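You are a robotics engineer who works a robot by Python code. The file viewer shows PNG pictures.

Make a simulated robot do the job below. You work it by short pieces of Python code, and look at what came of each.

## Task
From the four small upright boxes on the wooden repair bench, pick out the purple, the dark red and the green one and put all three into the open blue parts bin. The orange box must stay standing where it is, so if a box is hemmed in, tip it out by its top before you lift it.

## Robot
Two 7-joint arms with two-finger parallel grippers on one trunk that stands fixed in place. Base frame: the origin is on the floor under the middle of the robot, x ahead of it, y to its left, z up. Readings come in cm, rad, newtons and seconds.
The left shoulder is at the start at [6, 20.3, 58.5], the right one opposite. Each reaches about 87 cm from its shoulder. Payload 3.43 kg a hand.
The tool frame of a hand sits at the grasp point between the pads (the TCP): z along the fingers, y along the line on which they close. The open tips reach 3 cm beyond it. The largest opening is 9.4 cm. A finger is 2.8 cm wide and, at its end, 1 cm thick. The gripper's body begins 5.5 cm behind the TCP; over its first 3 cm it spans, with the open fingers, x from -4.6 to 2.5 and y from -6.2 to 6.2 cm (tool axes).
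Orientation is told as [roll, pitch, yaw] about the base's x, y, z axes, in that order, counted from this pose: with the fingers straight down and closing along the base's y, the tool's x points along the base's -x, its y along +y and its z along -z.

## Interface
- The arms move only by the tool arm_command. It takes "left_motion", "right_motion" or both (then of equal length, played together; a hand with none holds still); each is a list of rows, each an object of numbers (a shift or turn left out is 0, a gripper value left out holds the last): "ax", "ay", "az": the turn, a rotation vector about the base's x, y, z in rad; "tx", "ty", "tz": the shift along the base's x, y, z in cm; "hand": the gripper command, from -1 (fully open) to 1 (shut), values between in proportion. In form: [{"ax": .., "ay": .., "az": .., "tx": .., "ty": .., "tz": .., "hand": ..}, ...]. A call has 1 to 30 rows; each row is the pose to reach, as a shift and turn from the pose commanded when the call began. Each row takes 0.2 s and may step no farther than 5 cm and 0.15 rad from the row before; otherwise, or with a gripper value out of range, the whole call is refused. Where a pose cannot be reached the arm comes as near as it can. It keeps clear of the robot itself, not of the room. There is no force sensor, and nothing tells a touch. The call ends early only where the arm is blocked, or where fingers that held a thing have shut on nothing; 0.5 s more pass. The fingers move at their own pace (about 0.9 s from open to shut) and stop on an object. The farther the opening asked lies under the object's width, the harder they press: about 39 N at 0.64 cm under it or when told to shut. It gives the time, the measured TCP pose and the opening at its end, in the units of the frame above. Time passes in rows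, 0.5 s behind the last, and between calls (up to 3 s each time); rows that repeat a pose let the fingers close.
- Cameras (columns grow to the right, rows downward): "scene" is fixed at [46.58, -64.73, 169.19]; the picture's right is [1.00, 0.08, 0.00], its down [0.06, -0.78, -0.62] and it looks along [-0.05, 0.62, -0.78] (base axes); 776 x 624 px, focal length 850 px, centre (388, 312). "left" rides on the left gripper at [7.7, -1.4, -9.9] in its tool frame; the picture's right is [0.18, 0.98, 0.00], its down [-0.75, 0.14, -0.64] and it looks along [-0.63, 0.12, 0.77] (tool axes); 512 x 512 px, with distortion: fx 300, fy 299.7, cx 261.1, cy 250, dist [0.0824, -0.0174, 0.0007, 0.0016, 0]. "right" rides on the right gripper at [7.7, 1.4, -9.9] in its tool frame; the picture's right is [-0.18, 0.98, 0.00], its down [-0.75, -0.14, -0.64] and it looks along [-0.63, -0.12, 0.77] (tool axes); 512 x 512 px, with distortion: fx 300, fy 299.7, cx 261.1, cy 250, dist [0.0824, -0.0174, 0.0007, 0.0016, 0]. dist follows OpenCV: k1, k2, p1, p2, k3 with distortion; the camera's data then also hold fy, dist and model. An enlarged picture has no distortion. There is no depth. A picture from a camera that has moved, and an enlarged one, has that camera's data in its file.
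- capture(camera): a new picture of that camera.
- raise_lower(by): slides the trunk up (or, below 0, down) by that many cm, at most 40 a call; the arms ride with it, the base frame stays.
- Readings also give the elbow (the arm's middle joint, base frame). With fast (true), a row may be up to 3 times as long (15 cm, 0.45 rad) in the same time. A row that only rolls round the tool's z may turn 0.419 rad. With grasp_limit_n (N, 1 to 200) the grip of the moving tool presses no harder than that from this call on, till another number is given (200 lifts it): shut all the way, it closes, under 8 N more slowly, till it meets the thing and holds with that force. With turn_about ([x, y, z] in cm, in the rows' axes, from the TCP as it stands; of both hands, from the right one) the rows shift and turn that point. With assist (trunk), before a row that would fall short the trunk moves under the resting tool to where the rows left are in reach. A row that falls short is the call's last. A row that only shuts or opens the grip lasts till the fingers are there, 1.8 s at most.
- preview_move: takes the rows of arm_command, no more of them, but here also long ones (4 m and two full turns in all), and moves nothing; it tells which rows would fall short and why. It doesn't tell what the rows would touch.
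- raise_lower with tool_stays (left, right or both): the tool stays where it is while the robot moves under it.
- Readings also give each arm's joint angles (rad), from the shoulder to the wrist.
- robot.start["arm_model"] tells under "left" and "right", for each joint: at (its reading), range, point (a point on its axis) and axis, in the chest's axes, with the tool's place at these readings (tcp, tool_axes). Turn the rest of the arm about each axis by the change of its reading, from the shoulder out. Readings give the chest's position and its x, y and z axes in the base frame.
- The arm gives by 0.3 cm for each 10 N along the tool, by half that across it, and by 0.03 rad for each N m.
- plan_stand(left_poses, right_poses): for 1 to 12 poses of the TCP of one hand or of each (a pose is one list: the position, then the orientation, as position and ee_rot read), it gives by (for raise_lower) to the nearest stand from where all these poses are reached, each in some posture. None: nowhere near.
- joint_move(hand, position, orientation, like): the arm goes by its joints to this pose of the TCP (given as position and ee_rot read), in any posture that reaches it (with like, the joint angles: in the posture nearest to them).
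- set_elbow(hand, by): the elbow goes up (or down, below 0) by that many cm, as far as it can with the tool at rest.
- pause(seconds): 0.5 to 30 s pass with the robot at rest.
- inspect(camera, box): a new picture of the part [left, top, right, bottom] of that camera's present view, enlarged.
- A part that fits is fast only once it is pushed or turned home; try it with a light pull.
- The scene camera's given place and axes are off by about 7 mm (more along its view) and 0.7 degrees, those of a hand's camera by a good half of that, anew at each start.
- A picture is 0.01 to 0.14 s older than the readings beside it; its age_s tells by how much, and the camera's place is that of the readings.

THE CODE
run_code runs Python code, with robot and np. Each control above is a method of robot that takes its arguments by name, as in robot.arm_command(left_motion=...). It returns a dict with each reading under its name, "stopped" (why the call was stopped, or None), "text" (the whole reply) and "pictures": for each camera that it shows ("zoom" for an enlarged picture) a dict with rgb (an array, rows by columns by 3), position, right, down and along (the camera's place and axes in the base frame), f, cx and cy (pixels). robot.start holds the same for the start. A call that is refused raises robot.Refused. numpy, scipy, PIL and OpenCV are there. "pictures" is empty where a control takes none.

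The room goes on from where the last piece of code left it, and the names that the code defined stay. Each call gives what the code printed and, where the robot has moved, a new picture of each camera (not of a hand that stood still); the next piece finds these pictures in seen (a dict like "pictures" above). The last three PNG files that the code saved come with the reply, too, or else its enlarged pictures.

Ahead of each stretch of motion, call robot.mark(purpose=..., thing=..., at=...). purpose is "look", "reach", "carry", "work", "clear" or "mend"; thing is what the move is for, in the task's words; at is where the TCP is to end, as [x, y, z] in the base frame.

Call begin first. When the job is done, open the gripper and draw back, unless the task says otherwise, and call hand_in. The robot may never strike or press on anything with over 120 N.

Request:
begin()

```text
The code runs in /workdir/runs/start0.
time_s: 0.0
left_position: [32.08, 20.33, 87.1]
left_ee_rot: [0.0, 0.002, 0.0]
left_width: 9.42
left_joint angles: [-0.016, -0.08, 0.504, 1.379, -0.291, 1.993, 0.417]
left_elbow: [6.36, 30.48, 91.65]
right_position: [31.27, -13.85, 85.72]
right_ee_rot: [-0.001, 0.002, 0.0]
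right_width: 9.41
right_joint angles: [-0.278, -0.023, 0.44, 1.44, -0.271, 1.944, 0.644]
right_elbow: [7.81, -29.89, 91.75]
trunk travel left (down, up): [-14.0, 11.0]
chest position: [0.12, 0.01, 58.41]
chest axes: [[1.0, 0.0, -0.0013], [0.0, 1.0, -0.0001], [0.0013, 0.0001, 1.0]]
at 0 s; pictures: scene, right, left
```

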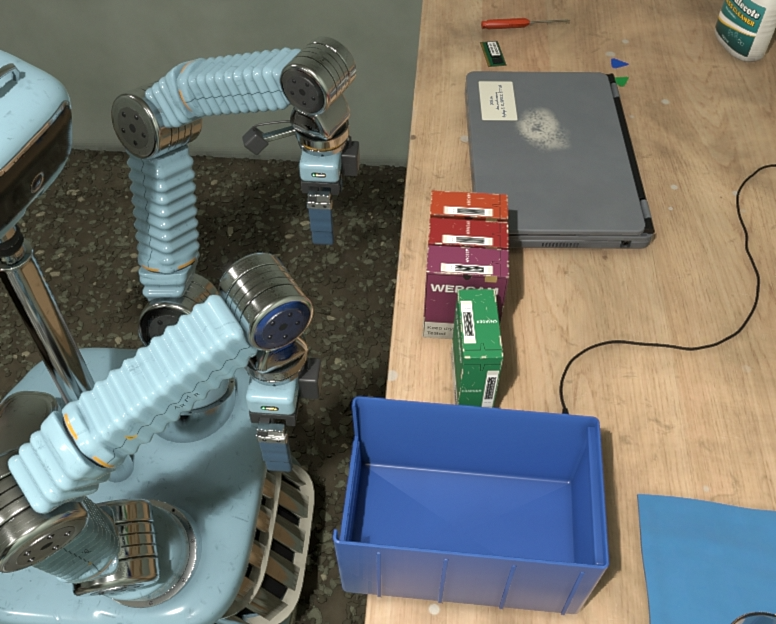

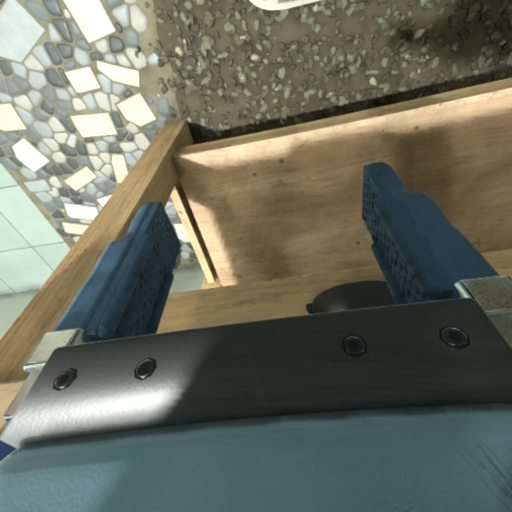

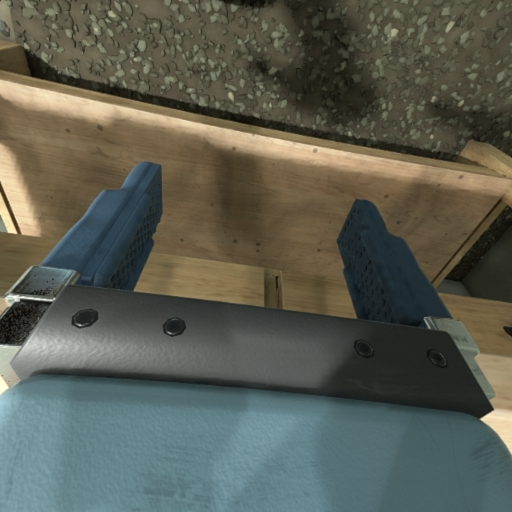

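```python
print(robot.start.keys())
for k,v in robot.start['pictures'].items():
    print(k,{a:b for a,b in v.items() if a!='rgb'})
print(robot.start['arm_model'])
z1=robot.inspect(camera='scene',box=[400,170,560,330])
z2=robot.inspect(camera='scene',box=[400,270,560,430])
z3=robot.inspect(camera='scene',box=[320,360,630,624])
print(z1['text'])
print({a:b for a,b in z1['pictures']['zoom'].items() if a!='rgb'}, z1['pictures']['zoom']['rgb'].shape)
```

```text
dict_keys(['stopped', 'text', 'time_s', 'left_position', 'left_ee_rot', 'left_width', 'left_joint angles', 'left_elbow', 'right_position', 'right_ee_rot', 'right_width', 'right_joint angles', 'right_elbow', 'trunk travel left (down, up)', 'chest position', 'chest axes', 'pictures', 'arm_model'])
scene {'position': array([ 46.58, -64.73, 169.19]), 'right': array([0.9969, 0.0786, 0.    ]), 'down': array([ 0.0615, -0.7808, -0.6218]), 'along': array([-0.0489,  0.6199, -0.7832]), 'f': 850.2, 'cx': 388.0, 'cy': 312.0, 'age_s': 0.127}
right {'position': array([ 23.6 , -12.33,  95.65]), 'right': array([1.865e-01, 9.824e-01, 1.000e-04]), 'down': array([ 0.7538, -0.1432,  0.6413]), 'along': array([ 0.63  , -0.1196, -0.7673]), 'f': 300.0, 'cx': 261.1, 'cy': 250.0, 'fy': 299.7, 'dist': array([ 0.0824, -0.0174,  0.0007,  0.0016,  0.    ]), 'model': 'radial', 'age_s': 0.113}
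left {'position': array([24.18, 18.76, 97.02]), 'right': array([-1.850e-01,  9.827e-01, -8.000e-04]), 'down': array([0.7545, 0.1426, 0.6407]), 'along': array([ 0.6297,  0.1179, -0.7678]), 'f': 300.0, 'cx': 261.1, 'cy': 250.0, 'fy': 299.7, 'dist': array([ 0.0824, -0.0174,  0.0007,  0.0016,  0.    ]), 'model': 'radial', 'age_s': 0.127}
{'left': {'at': [-0.01571, -0.07976, 0.5044, 1.37829, -0.29095, 1.99369, 0.41678], 'range': [[-2.25147, 2.25147], [-1.46608, 2.05949], [-2.56563, 2.56563], [0.03491, 2.56563], [-2.86234, 2.86234], [-2.00713, 2.00713], [-3.00197, 3.00197]], 'point': [[5.95, 14.73, -15.09], [5.93, 20.27, 0.12], [5.09, 23.8, 9.75], [6.31, 30.42, 33.1], [13.86, 28.22, 40.46], [31.81, 20.27, 49.33], [31.82, 20.27, 42.33]], 'axis': [[-0.0012, 0.3428, 0.9394], [0.0162, 0.9393, -0.3427], [0.0808, -0.3429, -0.9359], [0.4958, 0.8284, -0.2607], [-0.8333, 0.3692, -0.4116], [0.4048, 0.9144, 0.0007], [-0.0015, -0.0001, 1.0]], 'slides': [False, False, False, False, False, False, False], 'tcp': [31.84, 20.27, 28.83], 'tool_axes': [[-1.0, 0.0, -0.0015], [0.0, 1.0, 0.0001], [0.0015, 0.0001, -1.0]]}, 'right': {'at': [-0.27768, -0.02269, 0.43912, 1.43955, -0.27122, 1.9443, 0.6442], 'range': [[-2.25147, 2.25147], [-1.46608, 2.05949], [-2.56563, 2.56563], [0.03491, 2.56563], [-2.86234, 2.86234], [-2.00713, 2.00713], [-3.00197, 3.00197]], 'point': [[5.95, -14.74, -15.09], [5.93, -20.29, 0.11], [5.69, -23.88, 9.76], [7.89, -30.03, 33.16], [14.98, -25.92, 40.15], [31.01, -13.87, 48.04], [31.02, -13.87, 41.04]], 'axis': [[0.0012, 0.343, -0.9393], [-0.2746, 0.9033, 0.3295], [-0.023, -0.3488, 0.9369], [-0.6572, 0.7115, 0.2487], [0.7438, 0.5591, 0.3662], [-0.6007, 0.7995, -0.0006], [0.0014, 0.0003, -1.0]], 'slides': [False, False, False, False, False, False, False], 'tcp': [31.04, -13.87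, 27.54], 'tool_axes': [[-1.0, -0.0001, -0.0014], [-0.0001, 1.0, 0.0003], [0.0014, 0.0003, -1.0]]}}
3.90 times; it has an f, cx and cy of its own
{'position': array([ 46.58, -64.73, 169.19]), 'right': array([0.9969, 0.0786, 0.    ]), 'down': array([ 0.0615, -0.7808, -0.6218]), 'along': array([-0.0489,  0.6199, -0.7832]), 'f': 3315.7, 'cx': 29.2, 'cy': 553.8, 'age_s': 0.127} (624, 776, 3)
at 0 s; pictures: 002_zoom.png, 003_zoom.png, 004_zoom.png
```

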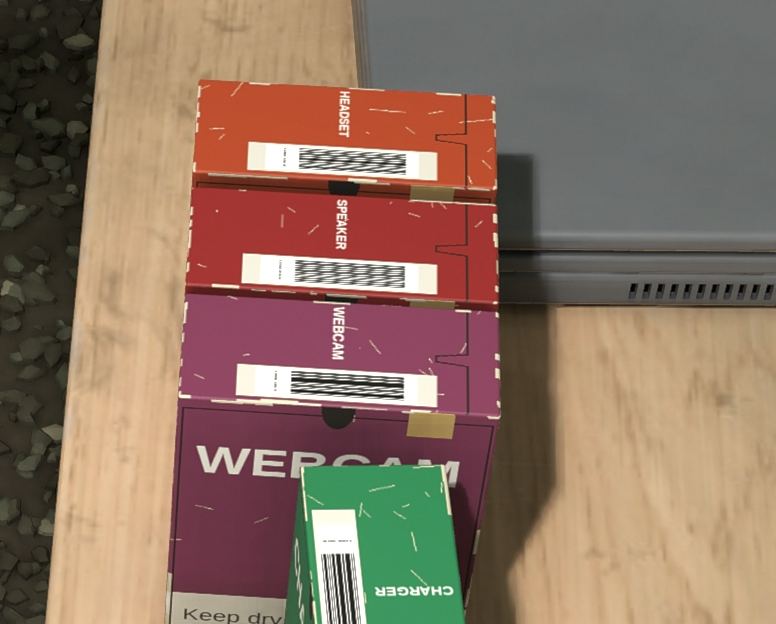

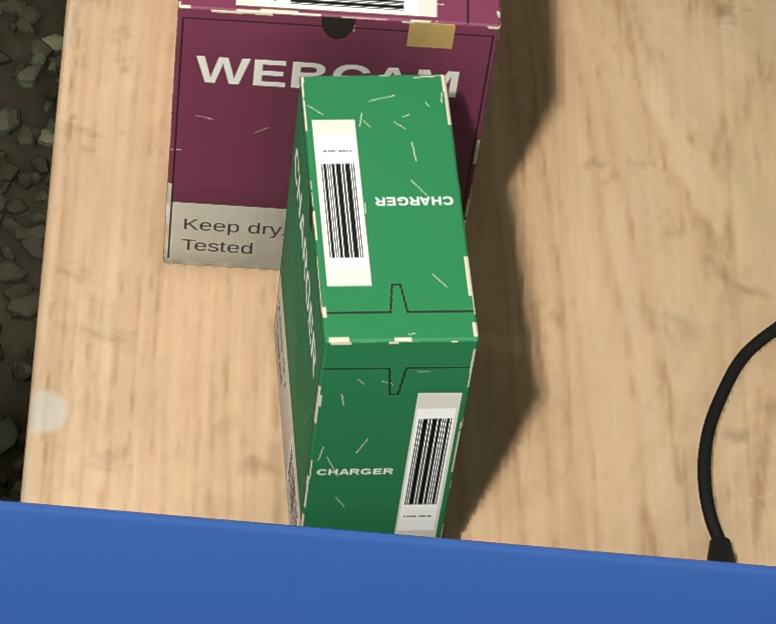

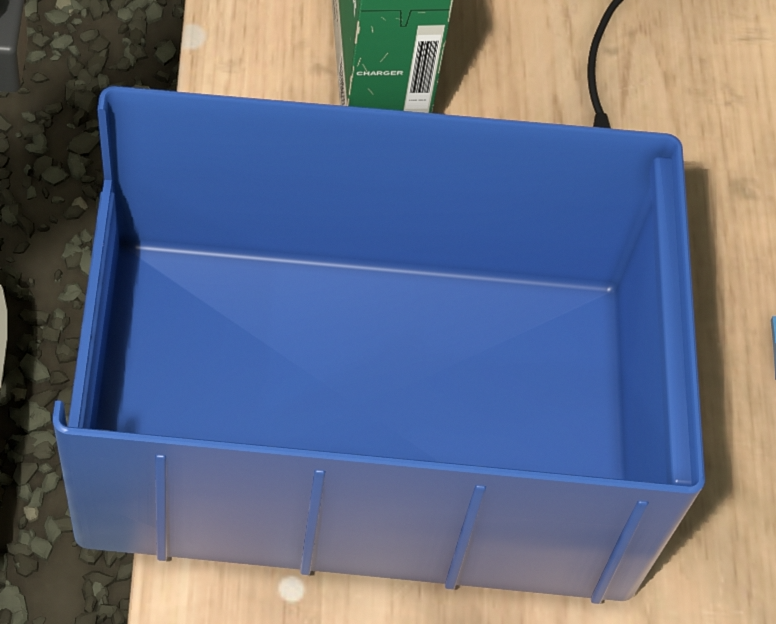

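```python
import cv2
from PIL import Image
def ray(p,u,v):
    if 'dist' in p and p.get('dist') is not None:
        K=np.array([[p['f'],0,p['cx']],[0,p.get('fy',p['f']),p['cy']],[0,0,1]])
        x,y=cv2.undistortPoints(np.array([[[u,v]]],float),K,np.array(p['dist']))[0,0]
    else:
        x=(u-p['cx'])/p['f'];y=(v-p['cy'])/p['f']
    d=np.array(p['along'])+x*np.array(p['right'])+y*np.array(p['down'])
    return np.array(p['position'],float),d/np.linalg.norm(d)
def atz(p,u,v,z):
    o,d=ray(p,u,v);return o+d*(z-o[2])/d[2]
def atx(p,u,v,x):
    o,d=ray(p,u,v);return o+d*(x-o[0])/d[0]
def proj(p,P):
    P=np.atleast_2d(P)-np.array(p['position'])
    c=np.stack([P@p['right'],P@p['down'],P@p['along']],1)
    K=np.array([[p['f'],0,p['cx']],[0,p.get('fy',p['f']),p['cy']],[0,0,1]])
    return cv2.projectPoints(c,np.zeros(3),np.zeros(3),K,np.array(p.get('dist',np.zeros(5)),float))[0][:,0]
def tri(*obs):
    A=np.zeros((3,3));b=np.zeros(3)
    rs=[ray(*o) for o in obs]
    for o,d in rs:
        M=np.eye(3)-np.outer(d,d);A+=M;b+=M@o
    P=np.linalg.solve(A,b)
    return P,[np.linalg.norm(np.cross(P-o,d)) for o,d in rs]
np.set_printoptions(precision=2,suppress=True)
S0=robot.start['pictures']['scene'];R0=robot.start['pictures']['right'];L0=robot.start['pictures']['left']
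Z1=z1['pictures']['zoom'];Z2=z2['pictures']['zoom'];Z3=z3['pictures']['zoom']
for zt in (70,75,80,85):
    print('bench',zt, atz(S0,421,0,zt),atz(S0,365,620,zt))
    b=atz(Z2,164,262,zt)
    o,d=ray(Z2,179,9); t=o+d*(b[1]-o[1])/d[1]
    print(' purple bottom',b,'top',t, atz(Z1,500,417,t[2]),atz(Z1,186,294,t[2]))
Image.fromarray(R0['rgb']).resize((1280,1280),Image.LANCZOS).save('r0.png')
Image.fromarray(L0['rgb']).resize((1280,1280),Image.LANCZOS).save('l0.png')
Image.fromarray(S0['rgb']).resize((1552,1248),Image.LANCZOS).save('s0.png')
```

```text
bench 70 [40.72 97.81 70.  ] [ 41.31 -31.79  70.  ]
 purple bottom [45.77  9.51 70.  ] top [45.82  9.51 84.35] [56.67  9.56 84.35] [45.82 14.37 84.35]
bench 75 [41.02 89.62 75.  ] [ 41.57 -33.45  75.  ]
 purple bottom [45.81  5.77 75.  ] top [45.86  5.77 88.62] [56.16  5.81 88.62] [45.86 10.39 88.62]
bench 80 [41.31 81.42 80.  ] [ 41.84 -35.11  80.  ]
 purple bottom [45.85  2.02 80.  ] top [45.9   2.02 92.9 ] [55.66  2.07 92.9 ] [45.9  6.4 92.9]
bench 85 [41.61 73.23 85.  ] [ 42.11 -36.77  85.  ]
 purple bottom [45.89 -1.72 85.  ] top [45.94 -1.72 97.18] [55.15 -1.68 97.18] [45.94  2.41 97.18]
at 0 s; pictures: r0.png, l0.png, s0.png
```

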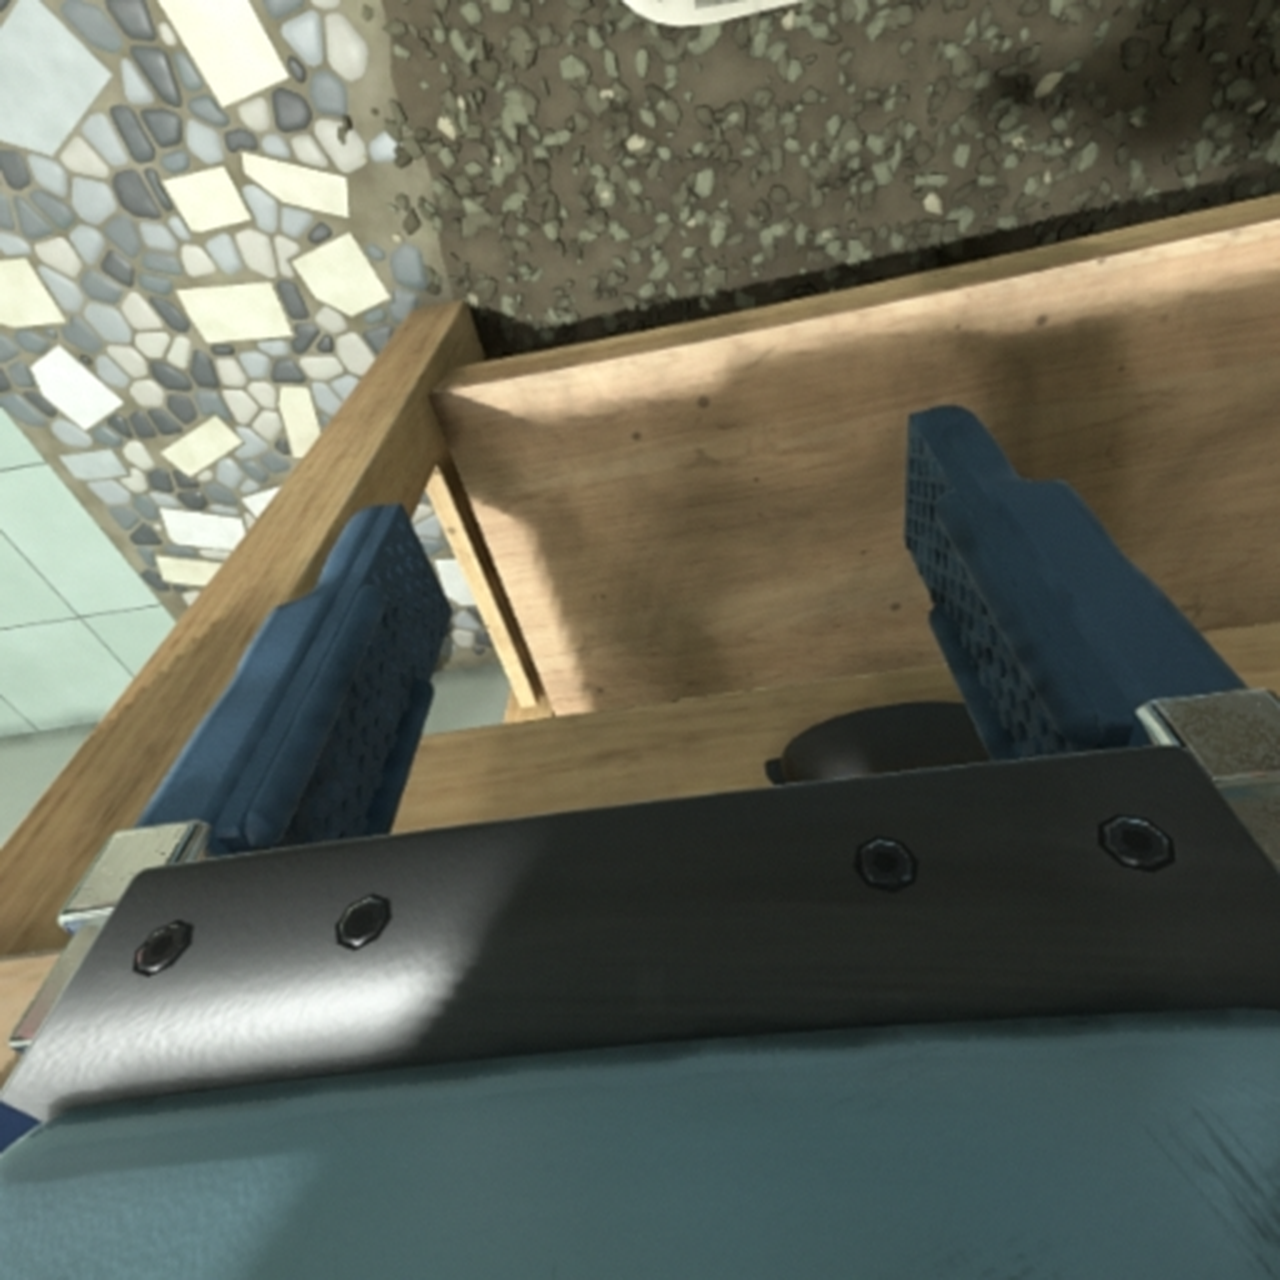

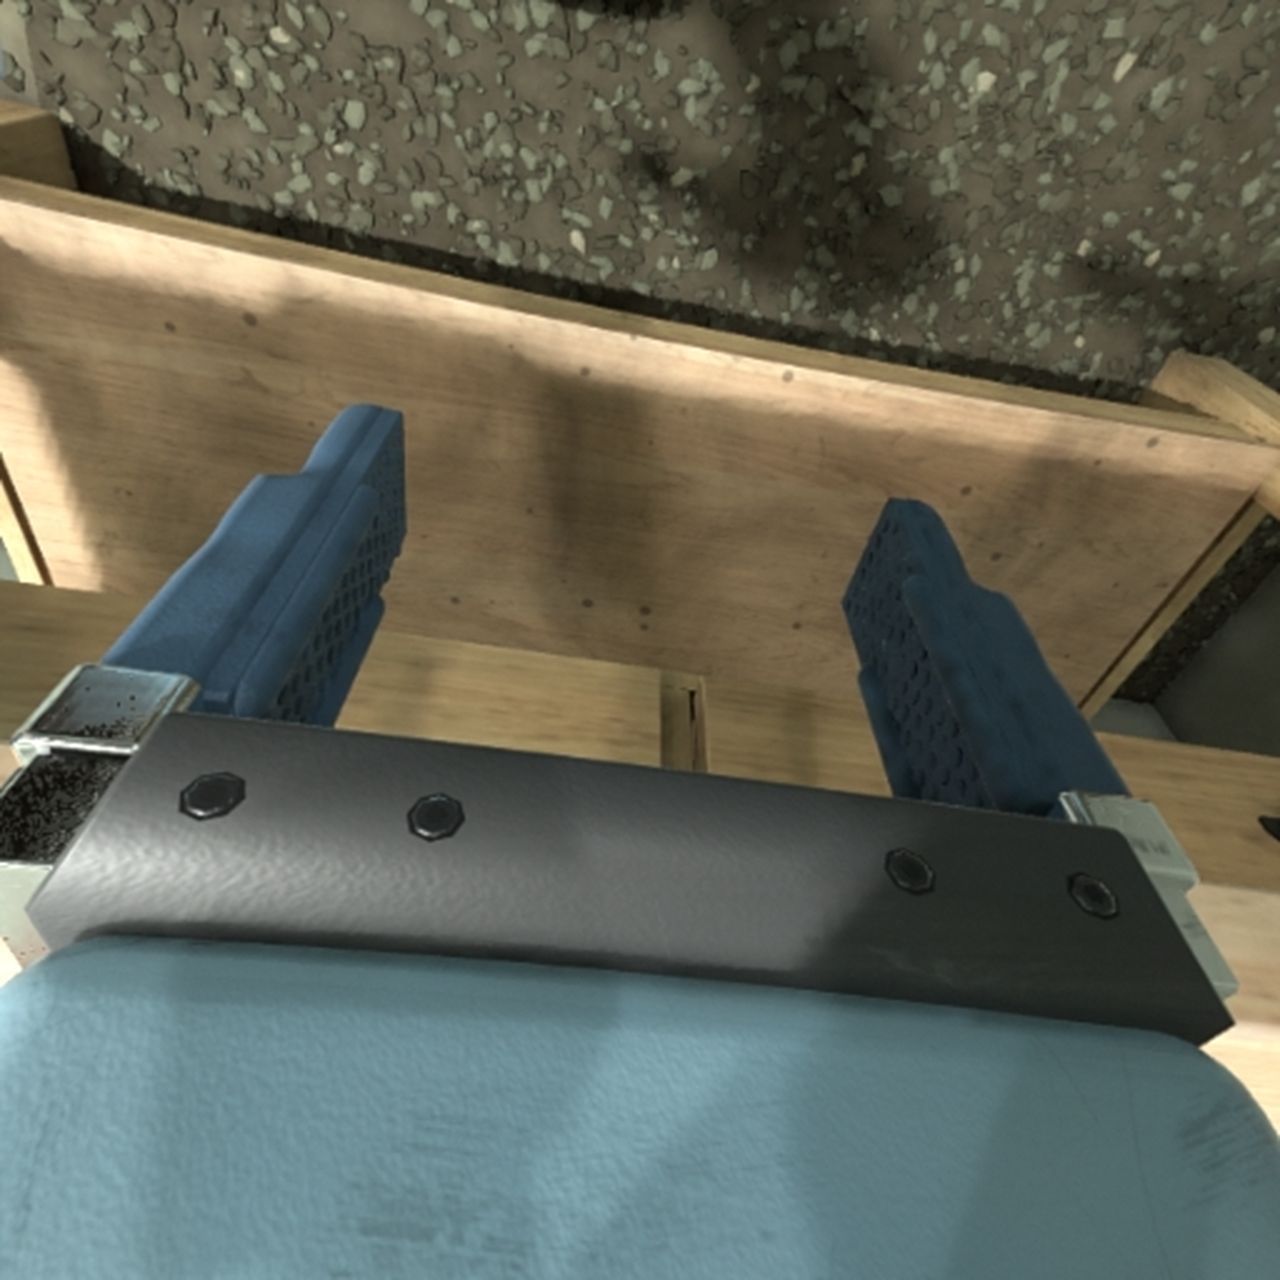

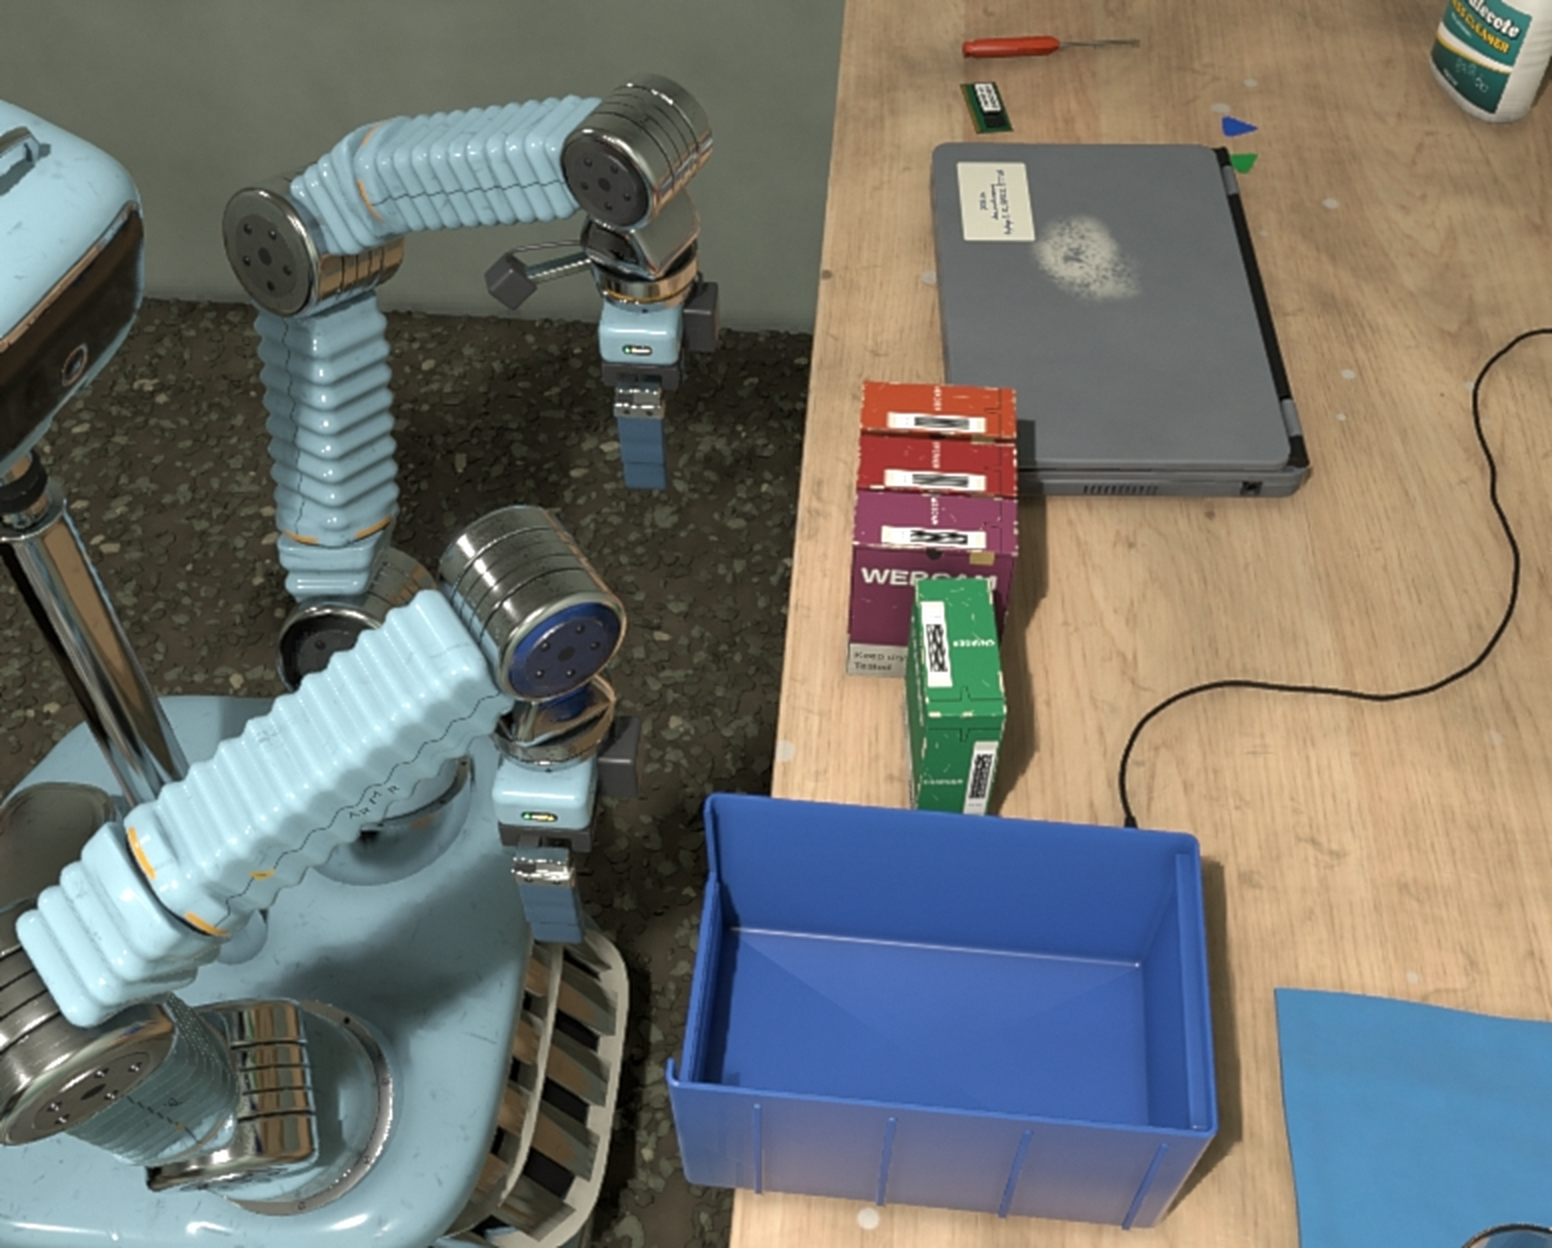

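```python
for uv in [(1275,1050),(1215,1043),(1275,888),(1200,880),(5,950)]:
    print(uv, atx(L0,uv[0]/2.5,uv[1]/2.5,41.4))
print(atx(R0,10/2.5,956/2.5,41.5), atx(R0,5/2.5,1103/2.5,39))
# check the scene camera with the finger tips
for P in ([32.08,20.33-5.2,84.1],[31.27,-13.85-5.2,82.72]):
    print(proj(S0,P)*2)
a=robot.inspect(camera='left',box=[432,320,512,480])
b=robot.inspect(camera='right',box=[0,360,100,480])
c=robot.inspect(camera='scene',box=[220,380,330,490])
```

```text
(1275, 1050) [41.4  37.38 88.74]
(1215, 1043) [41.4  35.84 88.75]
(1275, 888) [41.4  40.73 84.01]
(1200, 880) [41.4  38.36 84.09]
(5, 950) [41.4   8.83 89.07]
[ 41.5  -34.41  84.39] [ 39.   -28.96  89.3 ]
[[657.   473.58]]
[[570.94 925.44]]
at 0 s; pictures: 005_zoom.png, 006_zoom.png, 007_zoom.png
```

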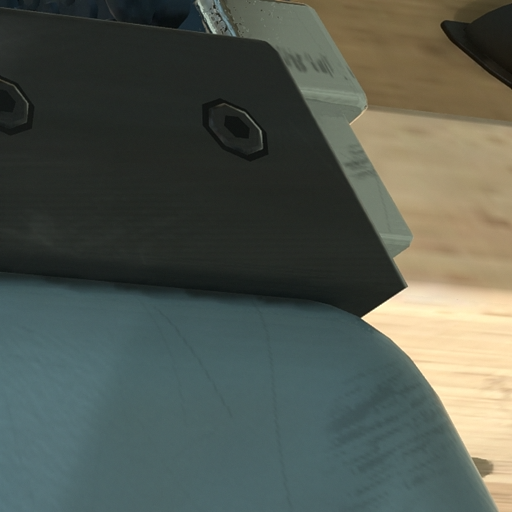

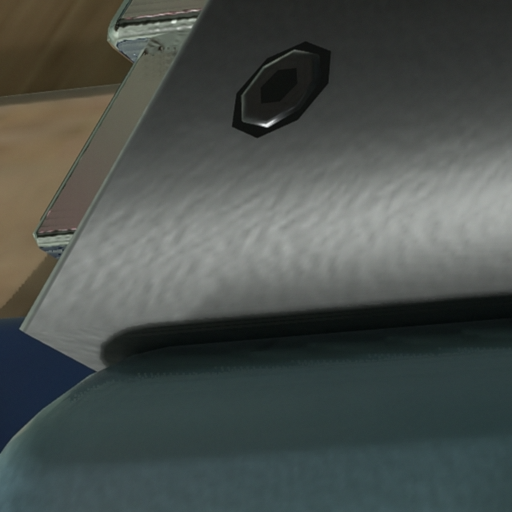

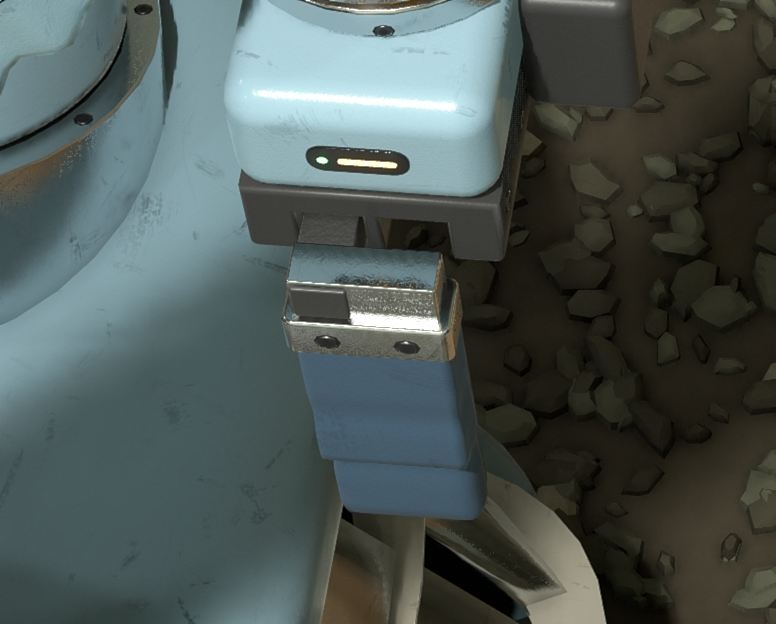

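```python
from scipy.spatial.transform import Rotation as Rot
from scipy.optimize import least_squares
Z7=c['pictures']['zoom']
def adj(p,rv,dt=np.zeros(3)):
    q=dict(p);R=Rot.from_rotvec(rv).as_matrix()
    for k in('right','down','along'): q[k]=R@np.array(p[k])
    q['position']=np.array(p['position'])+dt
    return q
def f(x):
    r=list((proj(adj(Z7,x),[31.27,-13.85-5.5,82.8])[0]-[413,516])/5.67)
    r+=list(proj(adj(S0,x),[32.08,20.33-5.5,84.2])[0]-[645/2,488/2])
    return r+list(x/0.012)
rvS=least_squares(f,np.zeros(3)).x;print(rvS*57.3,f(rvS))
A1,A2,A3,AS=[adj(p,rvS) for p in(Z1,Z2,Z3,S0)]
zt=88.1
print('edge',atz(AS,421,0,zt),atz(AS,365,620,zt))
bb=atz(A2,164,262,zt);o,d=ray(A2,179,9);t=o+d*(bb[1]-o[1])/d[1];print(bb,t);H=t[2]
for n,P,pts in [('purple',A1,[(179,399),(500,417),(499,310),(186,294)]),('red',A1,[(186,285),(499,302),(497,204),(192,187)]),('orange',A1,[(193,172),(497,189),(496,96),(199,80)]),('green',A2,[(301,75),(444,74),(478,338),(327,341)])]:
    Q=np.array([atz(P,*uv,H) for uv in pts]);print(n,Q.tolist().__repr__()[:0],Q[:,:2].round(2).tolist(),[round(np.linalg.norm(Q[i]-Q[(i+1)%4]),2) for i in range(4)])
b1=atz(A3,632,600,zt);b2=atz(A3,78,546,zt);print('bin bottom',b1,b2,'floor',atz(A3,611,289,zt+.3),atz(A3,137,246,zt+.3))
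for h in (98,99,100,101):
    print(h,[atz(A3,*uv,h)[:2].round(1).tolist() for uv in [(703,490),(682,135),(101,87),(58,430)]])
```

```text
[ 0.42 -0.22 -0.28] [np.float64(-0.017474386498630767), np.float64(0.10444919282738656), np.float64(0.07416951427671847), np.float64(-0.16455703037263447), np.float64(0.604722636221703), np.float64(-0.3254729330018887), np.float64(-0.4064875648248659)]
edge [42.71 70.34 88.1 ] [ 42.71 -37.13  88.1 ]
[46.53 -3.11 88.1 ] [46.53 -3.11 99.8 ]
purple  [[46.53, -3.11], [55.46, -3.09], [55.5, 0.99], [46.55, 0.92]] [np.float64(8.94), np.float64(4.08), np.float64(8.95), np.float64(4.03)]
red  [[46.53, 1.27], [55.5, 1.3], [55.5, 5.25], [46.53, 5.26]] [np.float64(8.97), np.float64(3.95), np.float64(8.97), np.float64(3.98)]
orange  [[46.53, 5.89], [55.51, 5.88], [55.54, 9.86], [46.55, 9.85]] [np.float64(8.98), np.float64(3.98), np.float64(8.99), np.float64(3.97)]
green  [[49.98, -5.27], [53.9, -4.93], [54.74, -13.83], [50.85, -14.23]] [np.float64(3.94), np.float64(8.94), np.float64(3.9), np.float64(9.0)]
bin bottom [ 62.92 -35.02  88.1 ] [ 40.41 -34.51  88.1 ] floor [ 62.85 -21.28  88.4 ] [ 41.63 -20.74  88.4 ]
98 [[63.8, -34.4], [64.3, -19.1], [40.0, -18.6], [40.0, -33.9]]
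99 [[63.6, -34.8], [64.0, -19.8], [40.1, -19.3], [40.0, -34.3]]
100 [[63.3, -35.2], [63.8, -20.4], [40.2, -19.9], [40.1, -34.7]]
101 [[63.1, -35.7], [63.5, -21.0], [40.3, -20.5], [40.2, -35.2]]
at 0 s; pictures: none, as the robot has not moved
```

```python
AM=robot.start['arm_model'];CH0=np.array(robot.start['chest position']);CA=np.array(robot.start['chest axes']).T
def fk(h,q,dz=0,allp=False):
    m=AM[h];R=np.eye(3);t=np.zeros(3);pts=[]
    for i in range(7):
        p=R@np.array(m['point'][i])+t;a=R@np.array(m['axis'][i]);a/=np.linalg.norm(a)
        pts.append(p)
        Ri=Rot.from_rotvec(a*(q[i]-m['at'][i])).as_matrix()
        R=Ri@R;t=Ri@(t-p)+p
    P=CA@(R@np.array(m['tcp'])+t)+CH0+[0,0,dz];T=CA@R@np.array(m['tool_axes']).T
    if allp: return P,T,[CA@p+CH0+[0,0,dz] for p in pts]
    return P,T
T0=np.diag([-1.,1,-1])
def T2e(T): return Rot.from_matrix(T@T0.T).as_euler('xyz')
def e2T(e): return Rot.from_euler('xyz',e).as_matrix()@T0
def ik(h,P,T,dz,q0=None,w=0.01):
    m=AM[h];rg=np.array(m['range']);q0=np.array(m['at'] if q0 is None else q0)
    def f(q):
        p,t=fk(h,q,dz);return np.r_[p-P,30*Rot.from_matrix(t@T.T).as_rotvec(),w*(q-q0)]
    s=least_squares(f,np.clip(q0,rg[:,0]+.031,rg[:,1]-.031),bounds=(rg[:,0]+.03,rg[:,1]-.03))
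    return s.x,np.linalg.norm(s.fun[:6])
def Tdir(az,el,roll=0):
    # fingers point toward azimuth az, el degrees below horizontal; roll about tool z
    return (Rot.from_euler('z',az,degrees=True)*Rot.from_euler('y',-(90-el),degrees=True)).as_matrix()@T0@Rot.from_euler('z',roll,degrees=True).as_matrix()
def wd(h,P,T,dz=11):
    s=np.array([6.05,20.28 if h=='left' else -20.28,58.52+dz]);return np.linalg.norm(np.array(P)-20.5*T[:,2]-s)
for q4 in (0.035,0.3,0.5,0.8):
    q=np.array(AM['right']['at']);q[3]=q4;_,_,pp=fk('right',q,0,True);print(q4,np.linalg.norm(pp[5]-pp[1]))
# green: closing axis along its thickness
for el in (20,30,40,50,60):
  for az in (95.4,80,70):
    T=Tdir(az,el);P=np.array([52.5,-11.5,97.5]);q,e=ik('right',P,T,11)
    print('green',el,az,round(wd('right',P,T),1),round(e,2),q)
print(robot.plan_stand(right_poses=[[52.5,-11.5,97.5]+list(T2e(Tdir(95.4,40)))])['text'])
print(robot.plan_stand(right_poses=[[52.5,-11.5,97.5]+list(T2e(Tdir(95.4,30)))])['text'])
```

```text
0.035 66.11656483142866
0.3 66.35126414579277
0.5 65.75885675593103
0.8 63.64395491598967
green 20 95.4 60.5 0.0 [ 0.53  0.58  1.09  1.07  0.32  1.49 -1.22]
green 20 80 56.4 0.0 [ 0.37  0.26  0.56  1.33  0.7   1.29 -1.38]
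green 20 70 53.9 0.0 [ 0.22  0.14  0.35  1.47  0.78  1.13 -1.38]
green 30 95.4 62.1 0.0 [ 0.39  0.57  0.98  0.95  0.19  1.61 -1.16]
green 30 80 58.5 0.0 [ 0.36  0.31  0.68  1.21  0.43  1.35 -1.2 ]
green 30 70 56.2 0.0 [ 0.23  0.18  0.46  1.35  0.51  1.19 -1.17]
green 40 95.4 63.5 0.0 [ 0.24  0.58  0.9   0.81  0.04  1.74 -1.12]
green 40 80 60.4 0.0 [ 0.29  0.37  0.74  1.08  0.17  1.46 -1.04]
green 40 70 58.5 0.0 [ 0.22  0.25  0.57  1.21  0.24  1.31 -0.98]
green 50 95.4 64.8 0.0 [ 0.08  0.61  0.81  0.66 -0.11  1.88 -1.1 ]
green 50 80 62.3 0.0 [ 0.16  0.44  0.74  0.93 -0.04  1.61 -0.94]
green 50 70 60.7 0.0 [ 0.15  0.34  0.64  1.06 -0.01  1.47 -0.83]
green 60 95.4 65.9 0.38 [-0.18  0.59  0.32  0.56 -0.    1.98 -1.21]
green 60 80 63.9 0.0 [ 0.    0.51  0.69  0.77 -0.23  1.79 -0.89]
green 60 70 62.7 0.0 [ 0.02  0.43  0.64  0.89 -0.22  1.67 -0.75]
by: None
by: 10.0
at 0 s; pictures: scene
```

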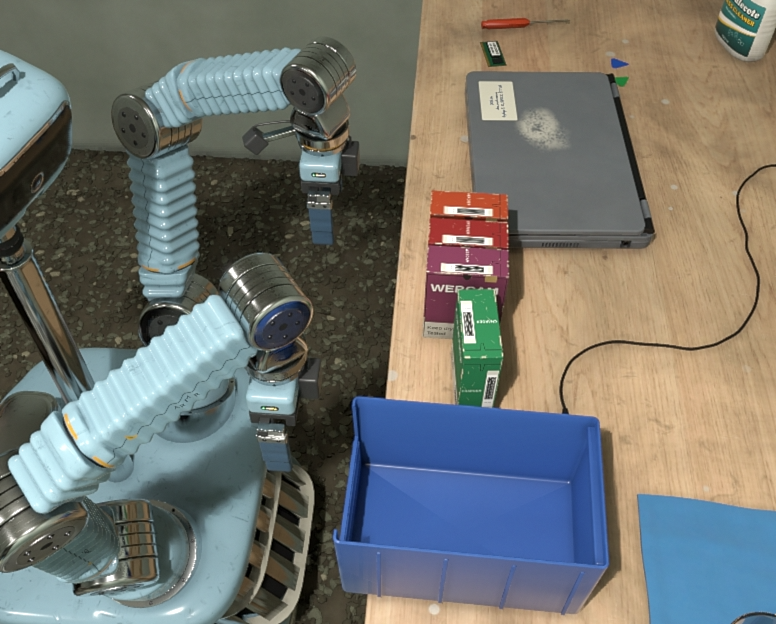

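```python
def pose(P,T): return [float(v) for v in list(P)+list(T2e(T))]
TL=Tdir(-75,35);TR=Tdir(0,20)
for h,P,T in [('left',[48.3,4.9,106],TL),('left',[48.3,4.9,102.6],TL),('left',[43.3,4.9,103],TL),('right',[36,3.3,99],TR),('right',[43,3.3,97.5],TR),('right',[40,3.3,111],TR),('right',[48,-26,111],Tdir(0,35)),('right',[54,-26,98.5],Tdir(10,45))]:
    q,e=ik(h,np.array(P),T,11);print(h,P,round(wd(h,P,T),1),round(e,2),q,fk(h,q,11,True)[2][3])
r=robot.plan_stand(left_poses=[pose([48.3,4.9,106],TL),pose([43.3,4.9,103],TL)],right_poses=[pose([36,3.3,99],TR),pose([43,3.3,97.5],TR)]);print(r['text'])
for az,el in [(95,35),(90,40),(88,40),(85,45)]:
    print(az,el,wd('right',[52.5,-11.5,98],Tdir(az,el)),robot.plan_stand(right_poses=[pose([52.5,-11.5,98],Tdir(az,el))])['by'])
a=robot.inspect(camera='right',box=[340,140,512,312])
b=robot.inspect(camera='right',box=[20,190,200,370])
c2=robot.inspect(camera='scene',box=[320,385,420,605])
```

```text
left [48.3, 4.9, 106] 61.4 0.0 [ 0.15  0.32  0.85  1.01  0.1   1.39 -0.74] [19.48 30.53 99.61]
left [48.3, 4.9, 102.6] 58.7 0.0 [ 0.22  0.25  0.79  1.19  0.22  1.28 -0.85] [ 17.26  31.34 100.23]
left [43.3, 4.9, 103] 55.9 0.0 [ 0.09  0.06  0.54  1.36  0.4   1.27 -0.93] [ 11.31  30.61 102.02]
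right [36, 3.3, 99] 44.7 0.0 [-0.6   0.07  0.7   1.89 -1.35  1.34  1.51] [  8.86 -27.47 103.15]
right [43, 3.3, 97.5] 45.8 0.0 [-0.54  0.15  0.61  1.84 -1.44  1.21  1.51] [ 11.8  -26.23 103.02]
right [40, 3.3, 111] 55.9 0.0 [-0.74  0.21  0.58  1.36 -1.35  1.45  1.13] [ 12.22 -23.68 103.3 ]
right [48, -26, 111] 59.2 0.0 [-0.16 -0.06  0.29  1.16 -0.58  1.22  0.23] [  7.24 -30.95 102.31]
right [54, -26, 98.5] 55.6 0.0 [-0.02  0.01  0.19  1.38 -0.32  1.03 -0.04] [  9.92 -31.31 101.99]
by: 10.0
95 35 63.07150476314963 None
90 40 62.77627623111145 None
88 40 62.37078001838151 None
85 45 62.616146694412926 None
at 0 s; pictures: scene, 016_zoom.png, 017_zoom.png, 018_zoom.png
```

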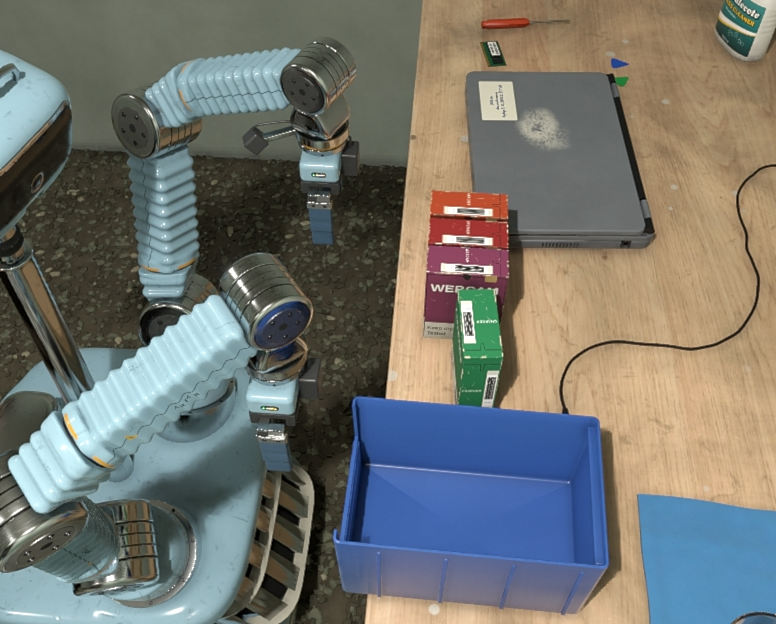

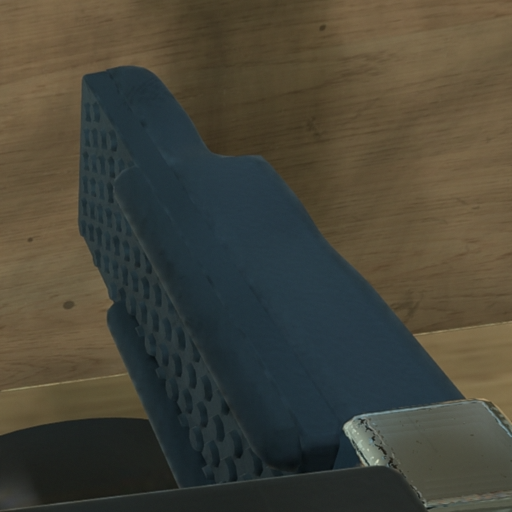

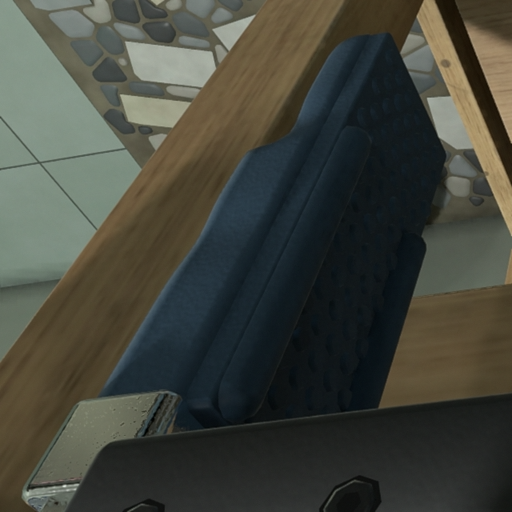

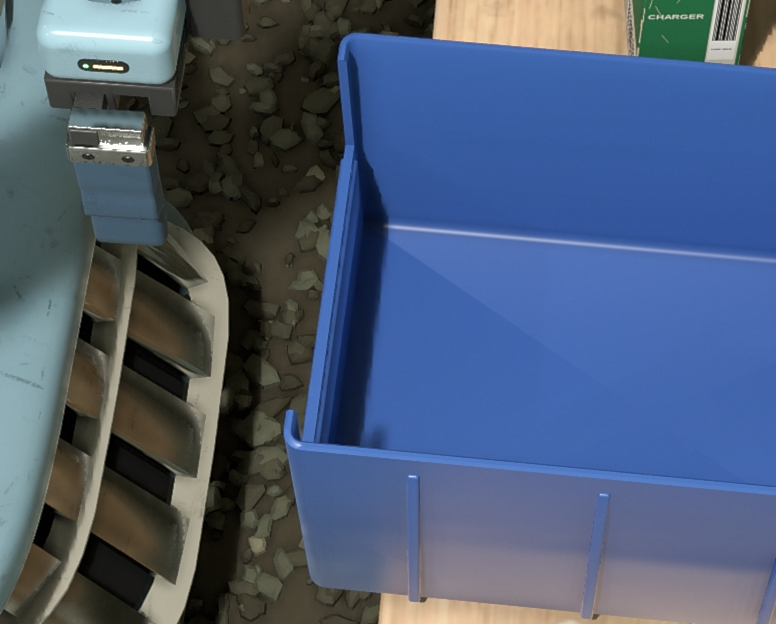

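```python
Fa=a['pictures']['zoom'];Fb=b['pictures']['zoom'];Z8=c2['pictures']['zoom']
def tool_cam(p,r,h):
    P=np.array(r[h+'_position']);T=e2T(r[h+'_ee_rot']);q=dict(p)
    for k in('right','down','along'): q[k]=T.T@np.array(p[k])
    q['position']=T.T@(np.array(p['position'])-P);return q
ta=tool_cam(Fa,robot.start,'right');tb=tool_cam(Fb,robot.start,'right')
def aty(p,u,v,y):
    o,d=ray(p,u,v);return o+d*(y-o[1])/d[1]
print('tip corners',aty(ta,83,75,4.7),aty(ta,79,228,4.7),aty(tb,389,33,-4.7),aty(tb,446,156,-4.7))
print([atx(ta,*uv,1.4) for uv in [(83,75),(150,72),(208,152),(262,157),(325,240),(463,398)]])
print([atx(tb,*uv,1.4) for uv in [(389,33),(338,44),(292,135),(248,152),(202,240),(104,394)]])
robot.mark(purpose='reach',thing='dark red box',at=[31.3,-13.9,96.7])
r=robot.raise_lower(by=11);print(r['text'])
```

```text
tip corners [1.55 4.7  2.05] [-1.05  4.7   2.03] [ 1.1  -4.7   2.87] [-1.64 -4.7   2.87]
[array([1.4 , 4.78, 2.34]), array([1.4 , 5.63, 2.09]), array([ 1.4 ,  5.62, -0.18]), array([ 1.4 ,  6.13, -0.47]), array([ 1.4 ,  6.08, -2.18]), array([ 1.4 ,  6.15, -4.51])]
[array([ 1.4 , -4.41,  2.28]), array([ 1.4 , -5.27,  2.21]), array([ 1.4 , -5.19, -0.25]), array([ 1.4 , -5.75, -0.5 ]), array([ 1.4 , -5.65, -2.26]), array([ 1.4 , -5.72, -4.52])]
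time_s: 1.9
left_position: [32.15, 20.28, 97.89]
left_ee_rot: [0.0, 0.002, 0.0]
left_width: 9.42
left_joint angles: [-0.024, -0.08, 0.494, 1.381, -0.291, 1.993, 0.417]
left_elbow: [6.63, 30.72, 102.58]
right_position: [31.32, -13.88, 96.69]
right_ee_rot: [-0.001, 0.002, 0.0]
right_width: 9.41
right_joint angles: [-0.286, -0.023, 0.429, 1.442, -0.271, 1.943, 0.644]
right_elbow: [7.89, -30.11, 102.3]
trunk travel left (down, up): [-25.0, 0.0]
chest position: [0.11, 0.01, 69.46]
chest axes: [[1.0, 0.0, -0.0013], [0.0, 1.0, -0.0001], [0.0013, 0.0001, 1.0]]
at 2 s; pictures: scene, right, left
```

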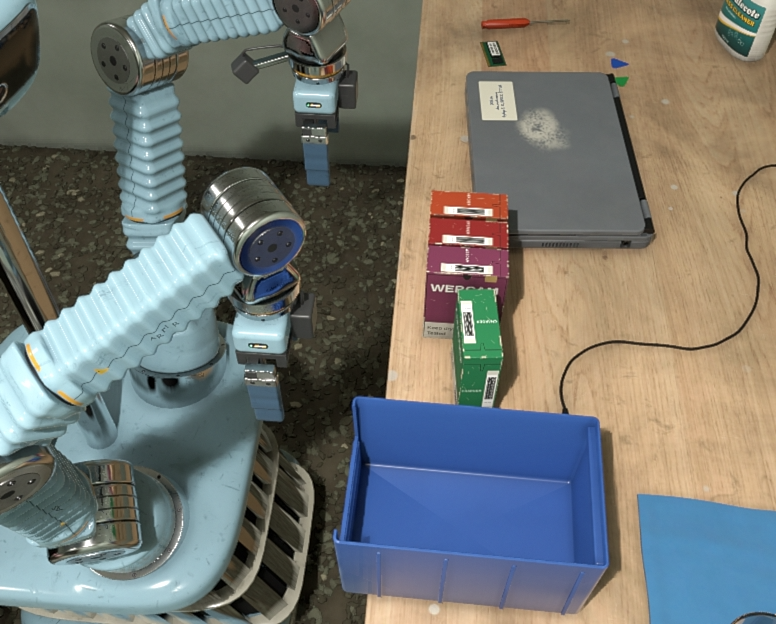

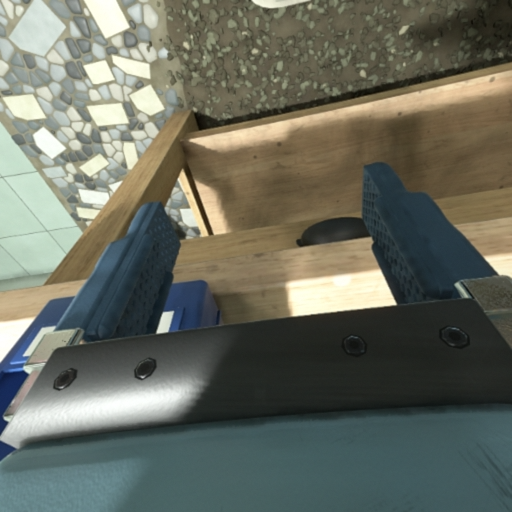

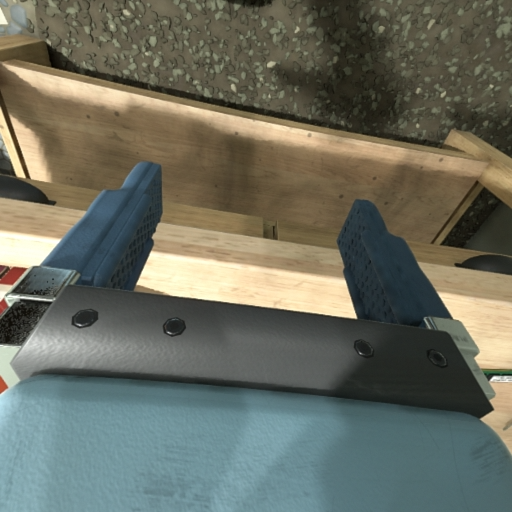

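```python
r1=r;P1=dict(seen)
k1=robot.inspect(camera='scene',box=[205,330,335,434])['pictures']['zoom']
k2=robot.inspect(camera='scene',box=[250,90,380,194])['pictures']['zoom']
from scipy.interpolate import CubicSpline,PchipInterpolator
from scipy.spatial.transform import RotationSpline,Slerp
cmd={h:(np.array(r[h+'_position']),e2T(r[h+'_ee_rot'])) for h in('left','right')}
def curve(h,wps):
    Ps=np.array([cmd[h][0]]+[w[0] for w in wps],float);Ts=[cmd[h][1]]+[w[1] for w in wps]
    rv=np.array([Rot.from_matrix(T@Ts[0].T).as_rotvec() for T in Ts])
    d=[max(np.linalg.norm(Ps[i+1]-Ps[i])/4,np.linalg.norm(rv[i+1]-rv[i])/.14,1e-3) for i in range(len(wps))]
    s=np.r_[0,np.cumsum(d)];s/=s[-1]
    fp=PchipInterpolator(s,Ps);fr=PchipInterpolator(s,rv)
    return lambda u:(fp(u),Rot.from_rotvec(fr(u)).as_matrix()@Ts[0])
def ease(n,a=.25,b=.3):
    t=(np.arange(n)+.5)/n;v=np.minimum(1,np.minimum(t/a+.1,(1-t)/b+.05));return np.cumsum(v)/v.sum()
def path(h,wps,n,**k):
    c=curve(h,wps);return [c(min(u,1)) for u in ease(n,**k)]
def rows(h,pp,hand=None):
    P0,T0_=cmd[h];out=[]
    for i,(P,T) in enumerate(pp):
        v=Rot.from_matrix(T@T0_.T).as_rotvec();d=np.array(P)-P0
        o=dict(ax=float(v[0]),ay=float(v[1]),az=float(v[2]),tx=float(d[0]),ty=float(d[1]),tz=float(d[2]))
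        if hand is not None:
            g=hand[i] if hasattr(hand,'__len__') else hand
            if g is not None:o['hand']=float(g)
        out.append(o)
    return out
def steps(h,pp):
    q=[cmd[h]]+list(pp);return max(np.linalg.norm(q[i+1][0]-q[i][0]) for i in range(len(pp))),max(Rot.from_matrix(q[i+1][1]@q[i][1].T).magnitude() for i in range(len(pp)))
def go(L=None,R=None,lh=None,rh=None,preview=False,**k):
    kw={}
    if L:kw['left_motion']=rows('left',L,lh);print('L steps',np.round(steps('left',L),3))
    if R:kw['right_motion']=rows('right',R,rh);print('R steps',np.round(steps('right',R),3))
    if preview:
        r=robot.preview_move(**kw);print(r['text']);return r
    r=robot.arm_command(**kw,**k);print(r['text'])
    for h,pp in(('left',L),('right',R)):
        if pp:
            cmd[h]=(np.array(pp[-1][0],float),pp[-1][1])
            print(h,'err',np.array(r[h+'_position'])-cmd[h][0],Rot.from_matrix(e2T(r[h+'_ee_rot'])@cmd[h][1].T).as_rotvec()*57.3)
    return r
def hw(w): return 1-2*w/9.42
pL=path('left',[([38.5,14,104.5],Slerp([0,1],Rot.from_matrix([cmd['left'][1],TL]))(.6).as_matrix()),([48.0,6.5,105.5],TL)],17)
pR=path('right',[([36,3.2,98.5],TR)],17)
_=go(pL,pR,1,-1,preview=True)
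```

```text
L steps [2.32 0.12]
R steps [1.37 0.09]
every row is in reach
at 2 s; pictures: scene, 022_zoom.png, 023_zoom.png
```

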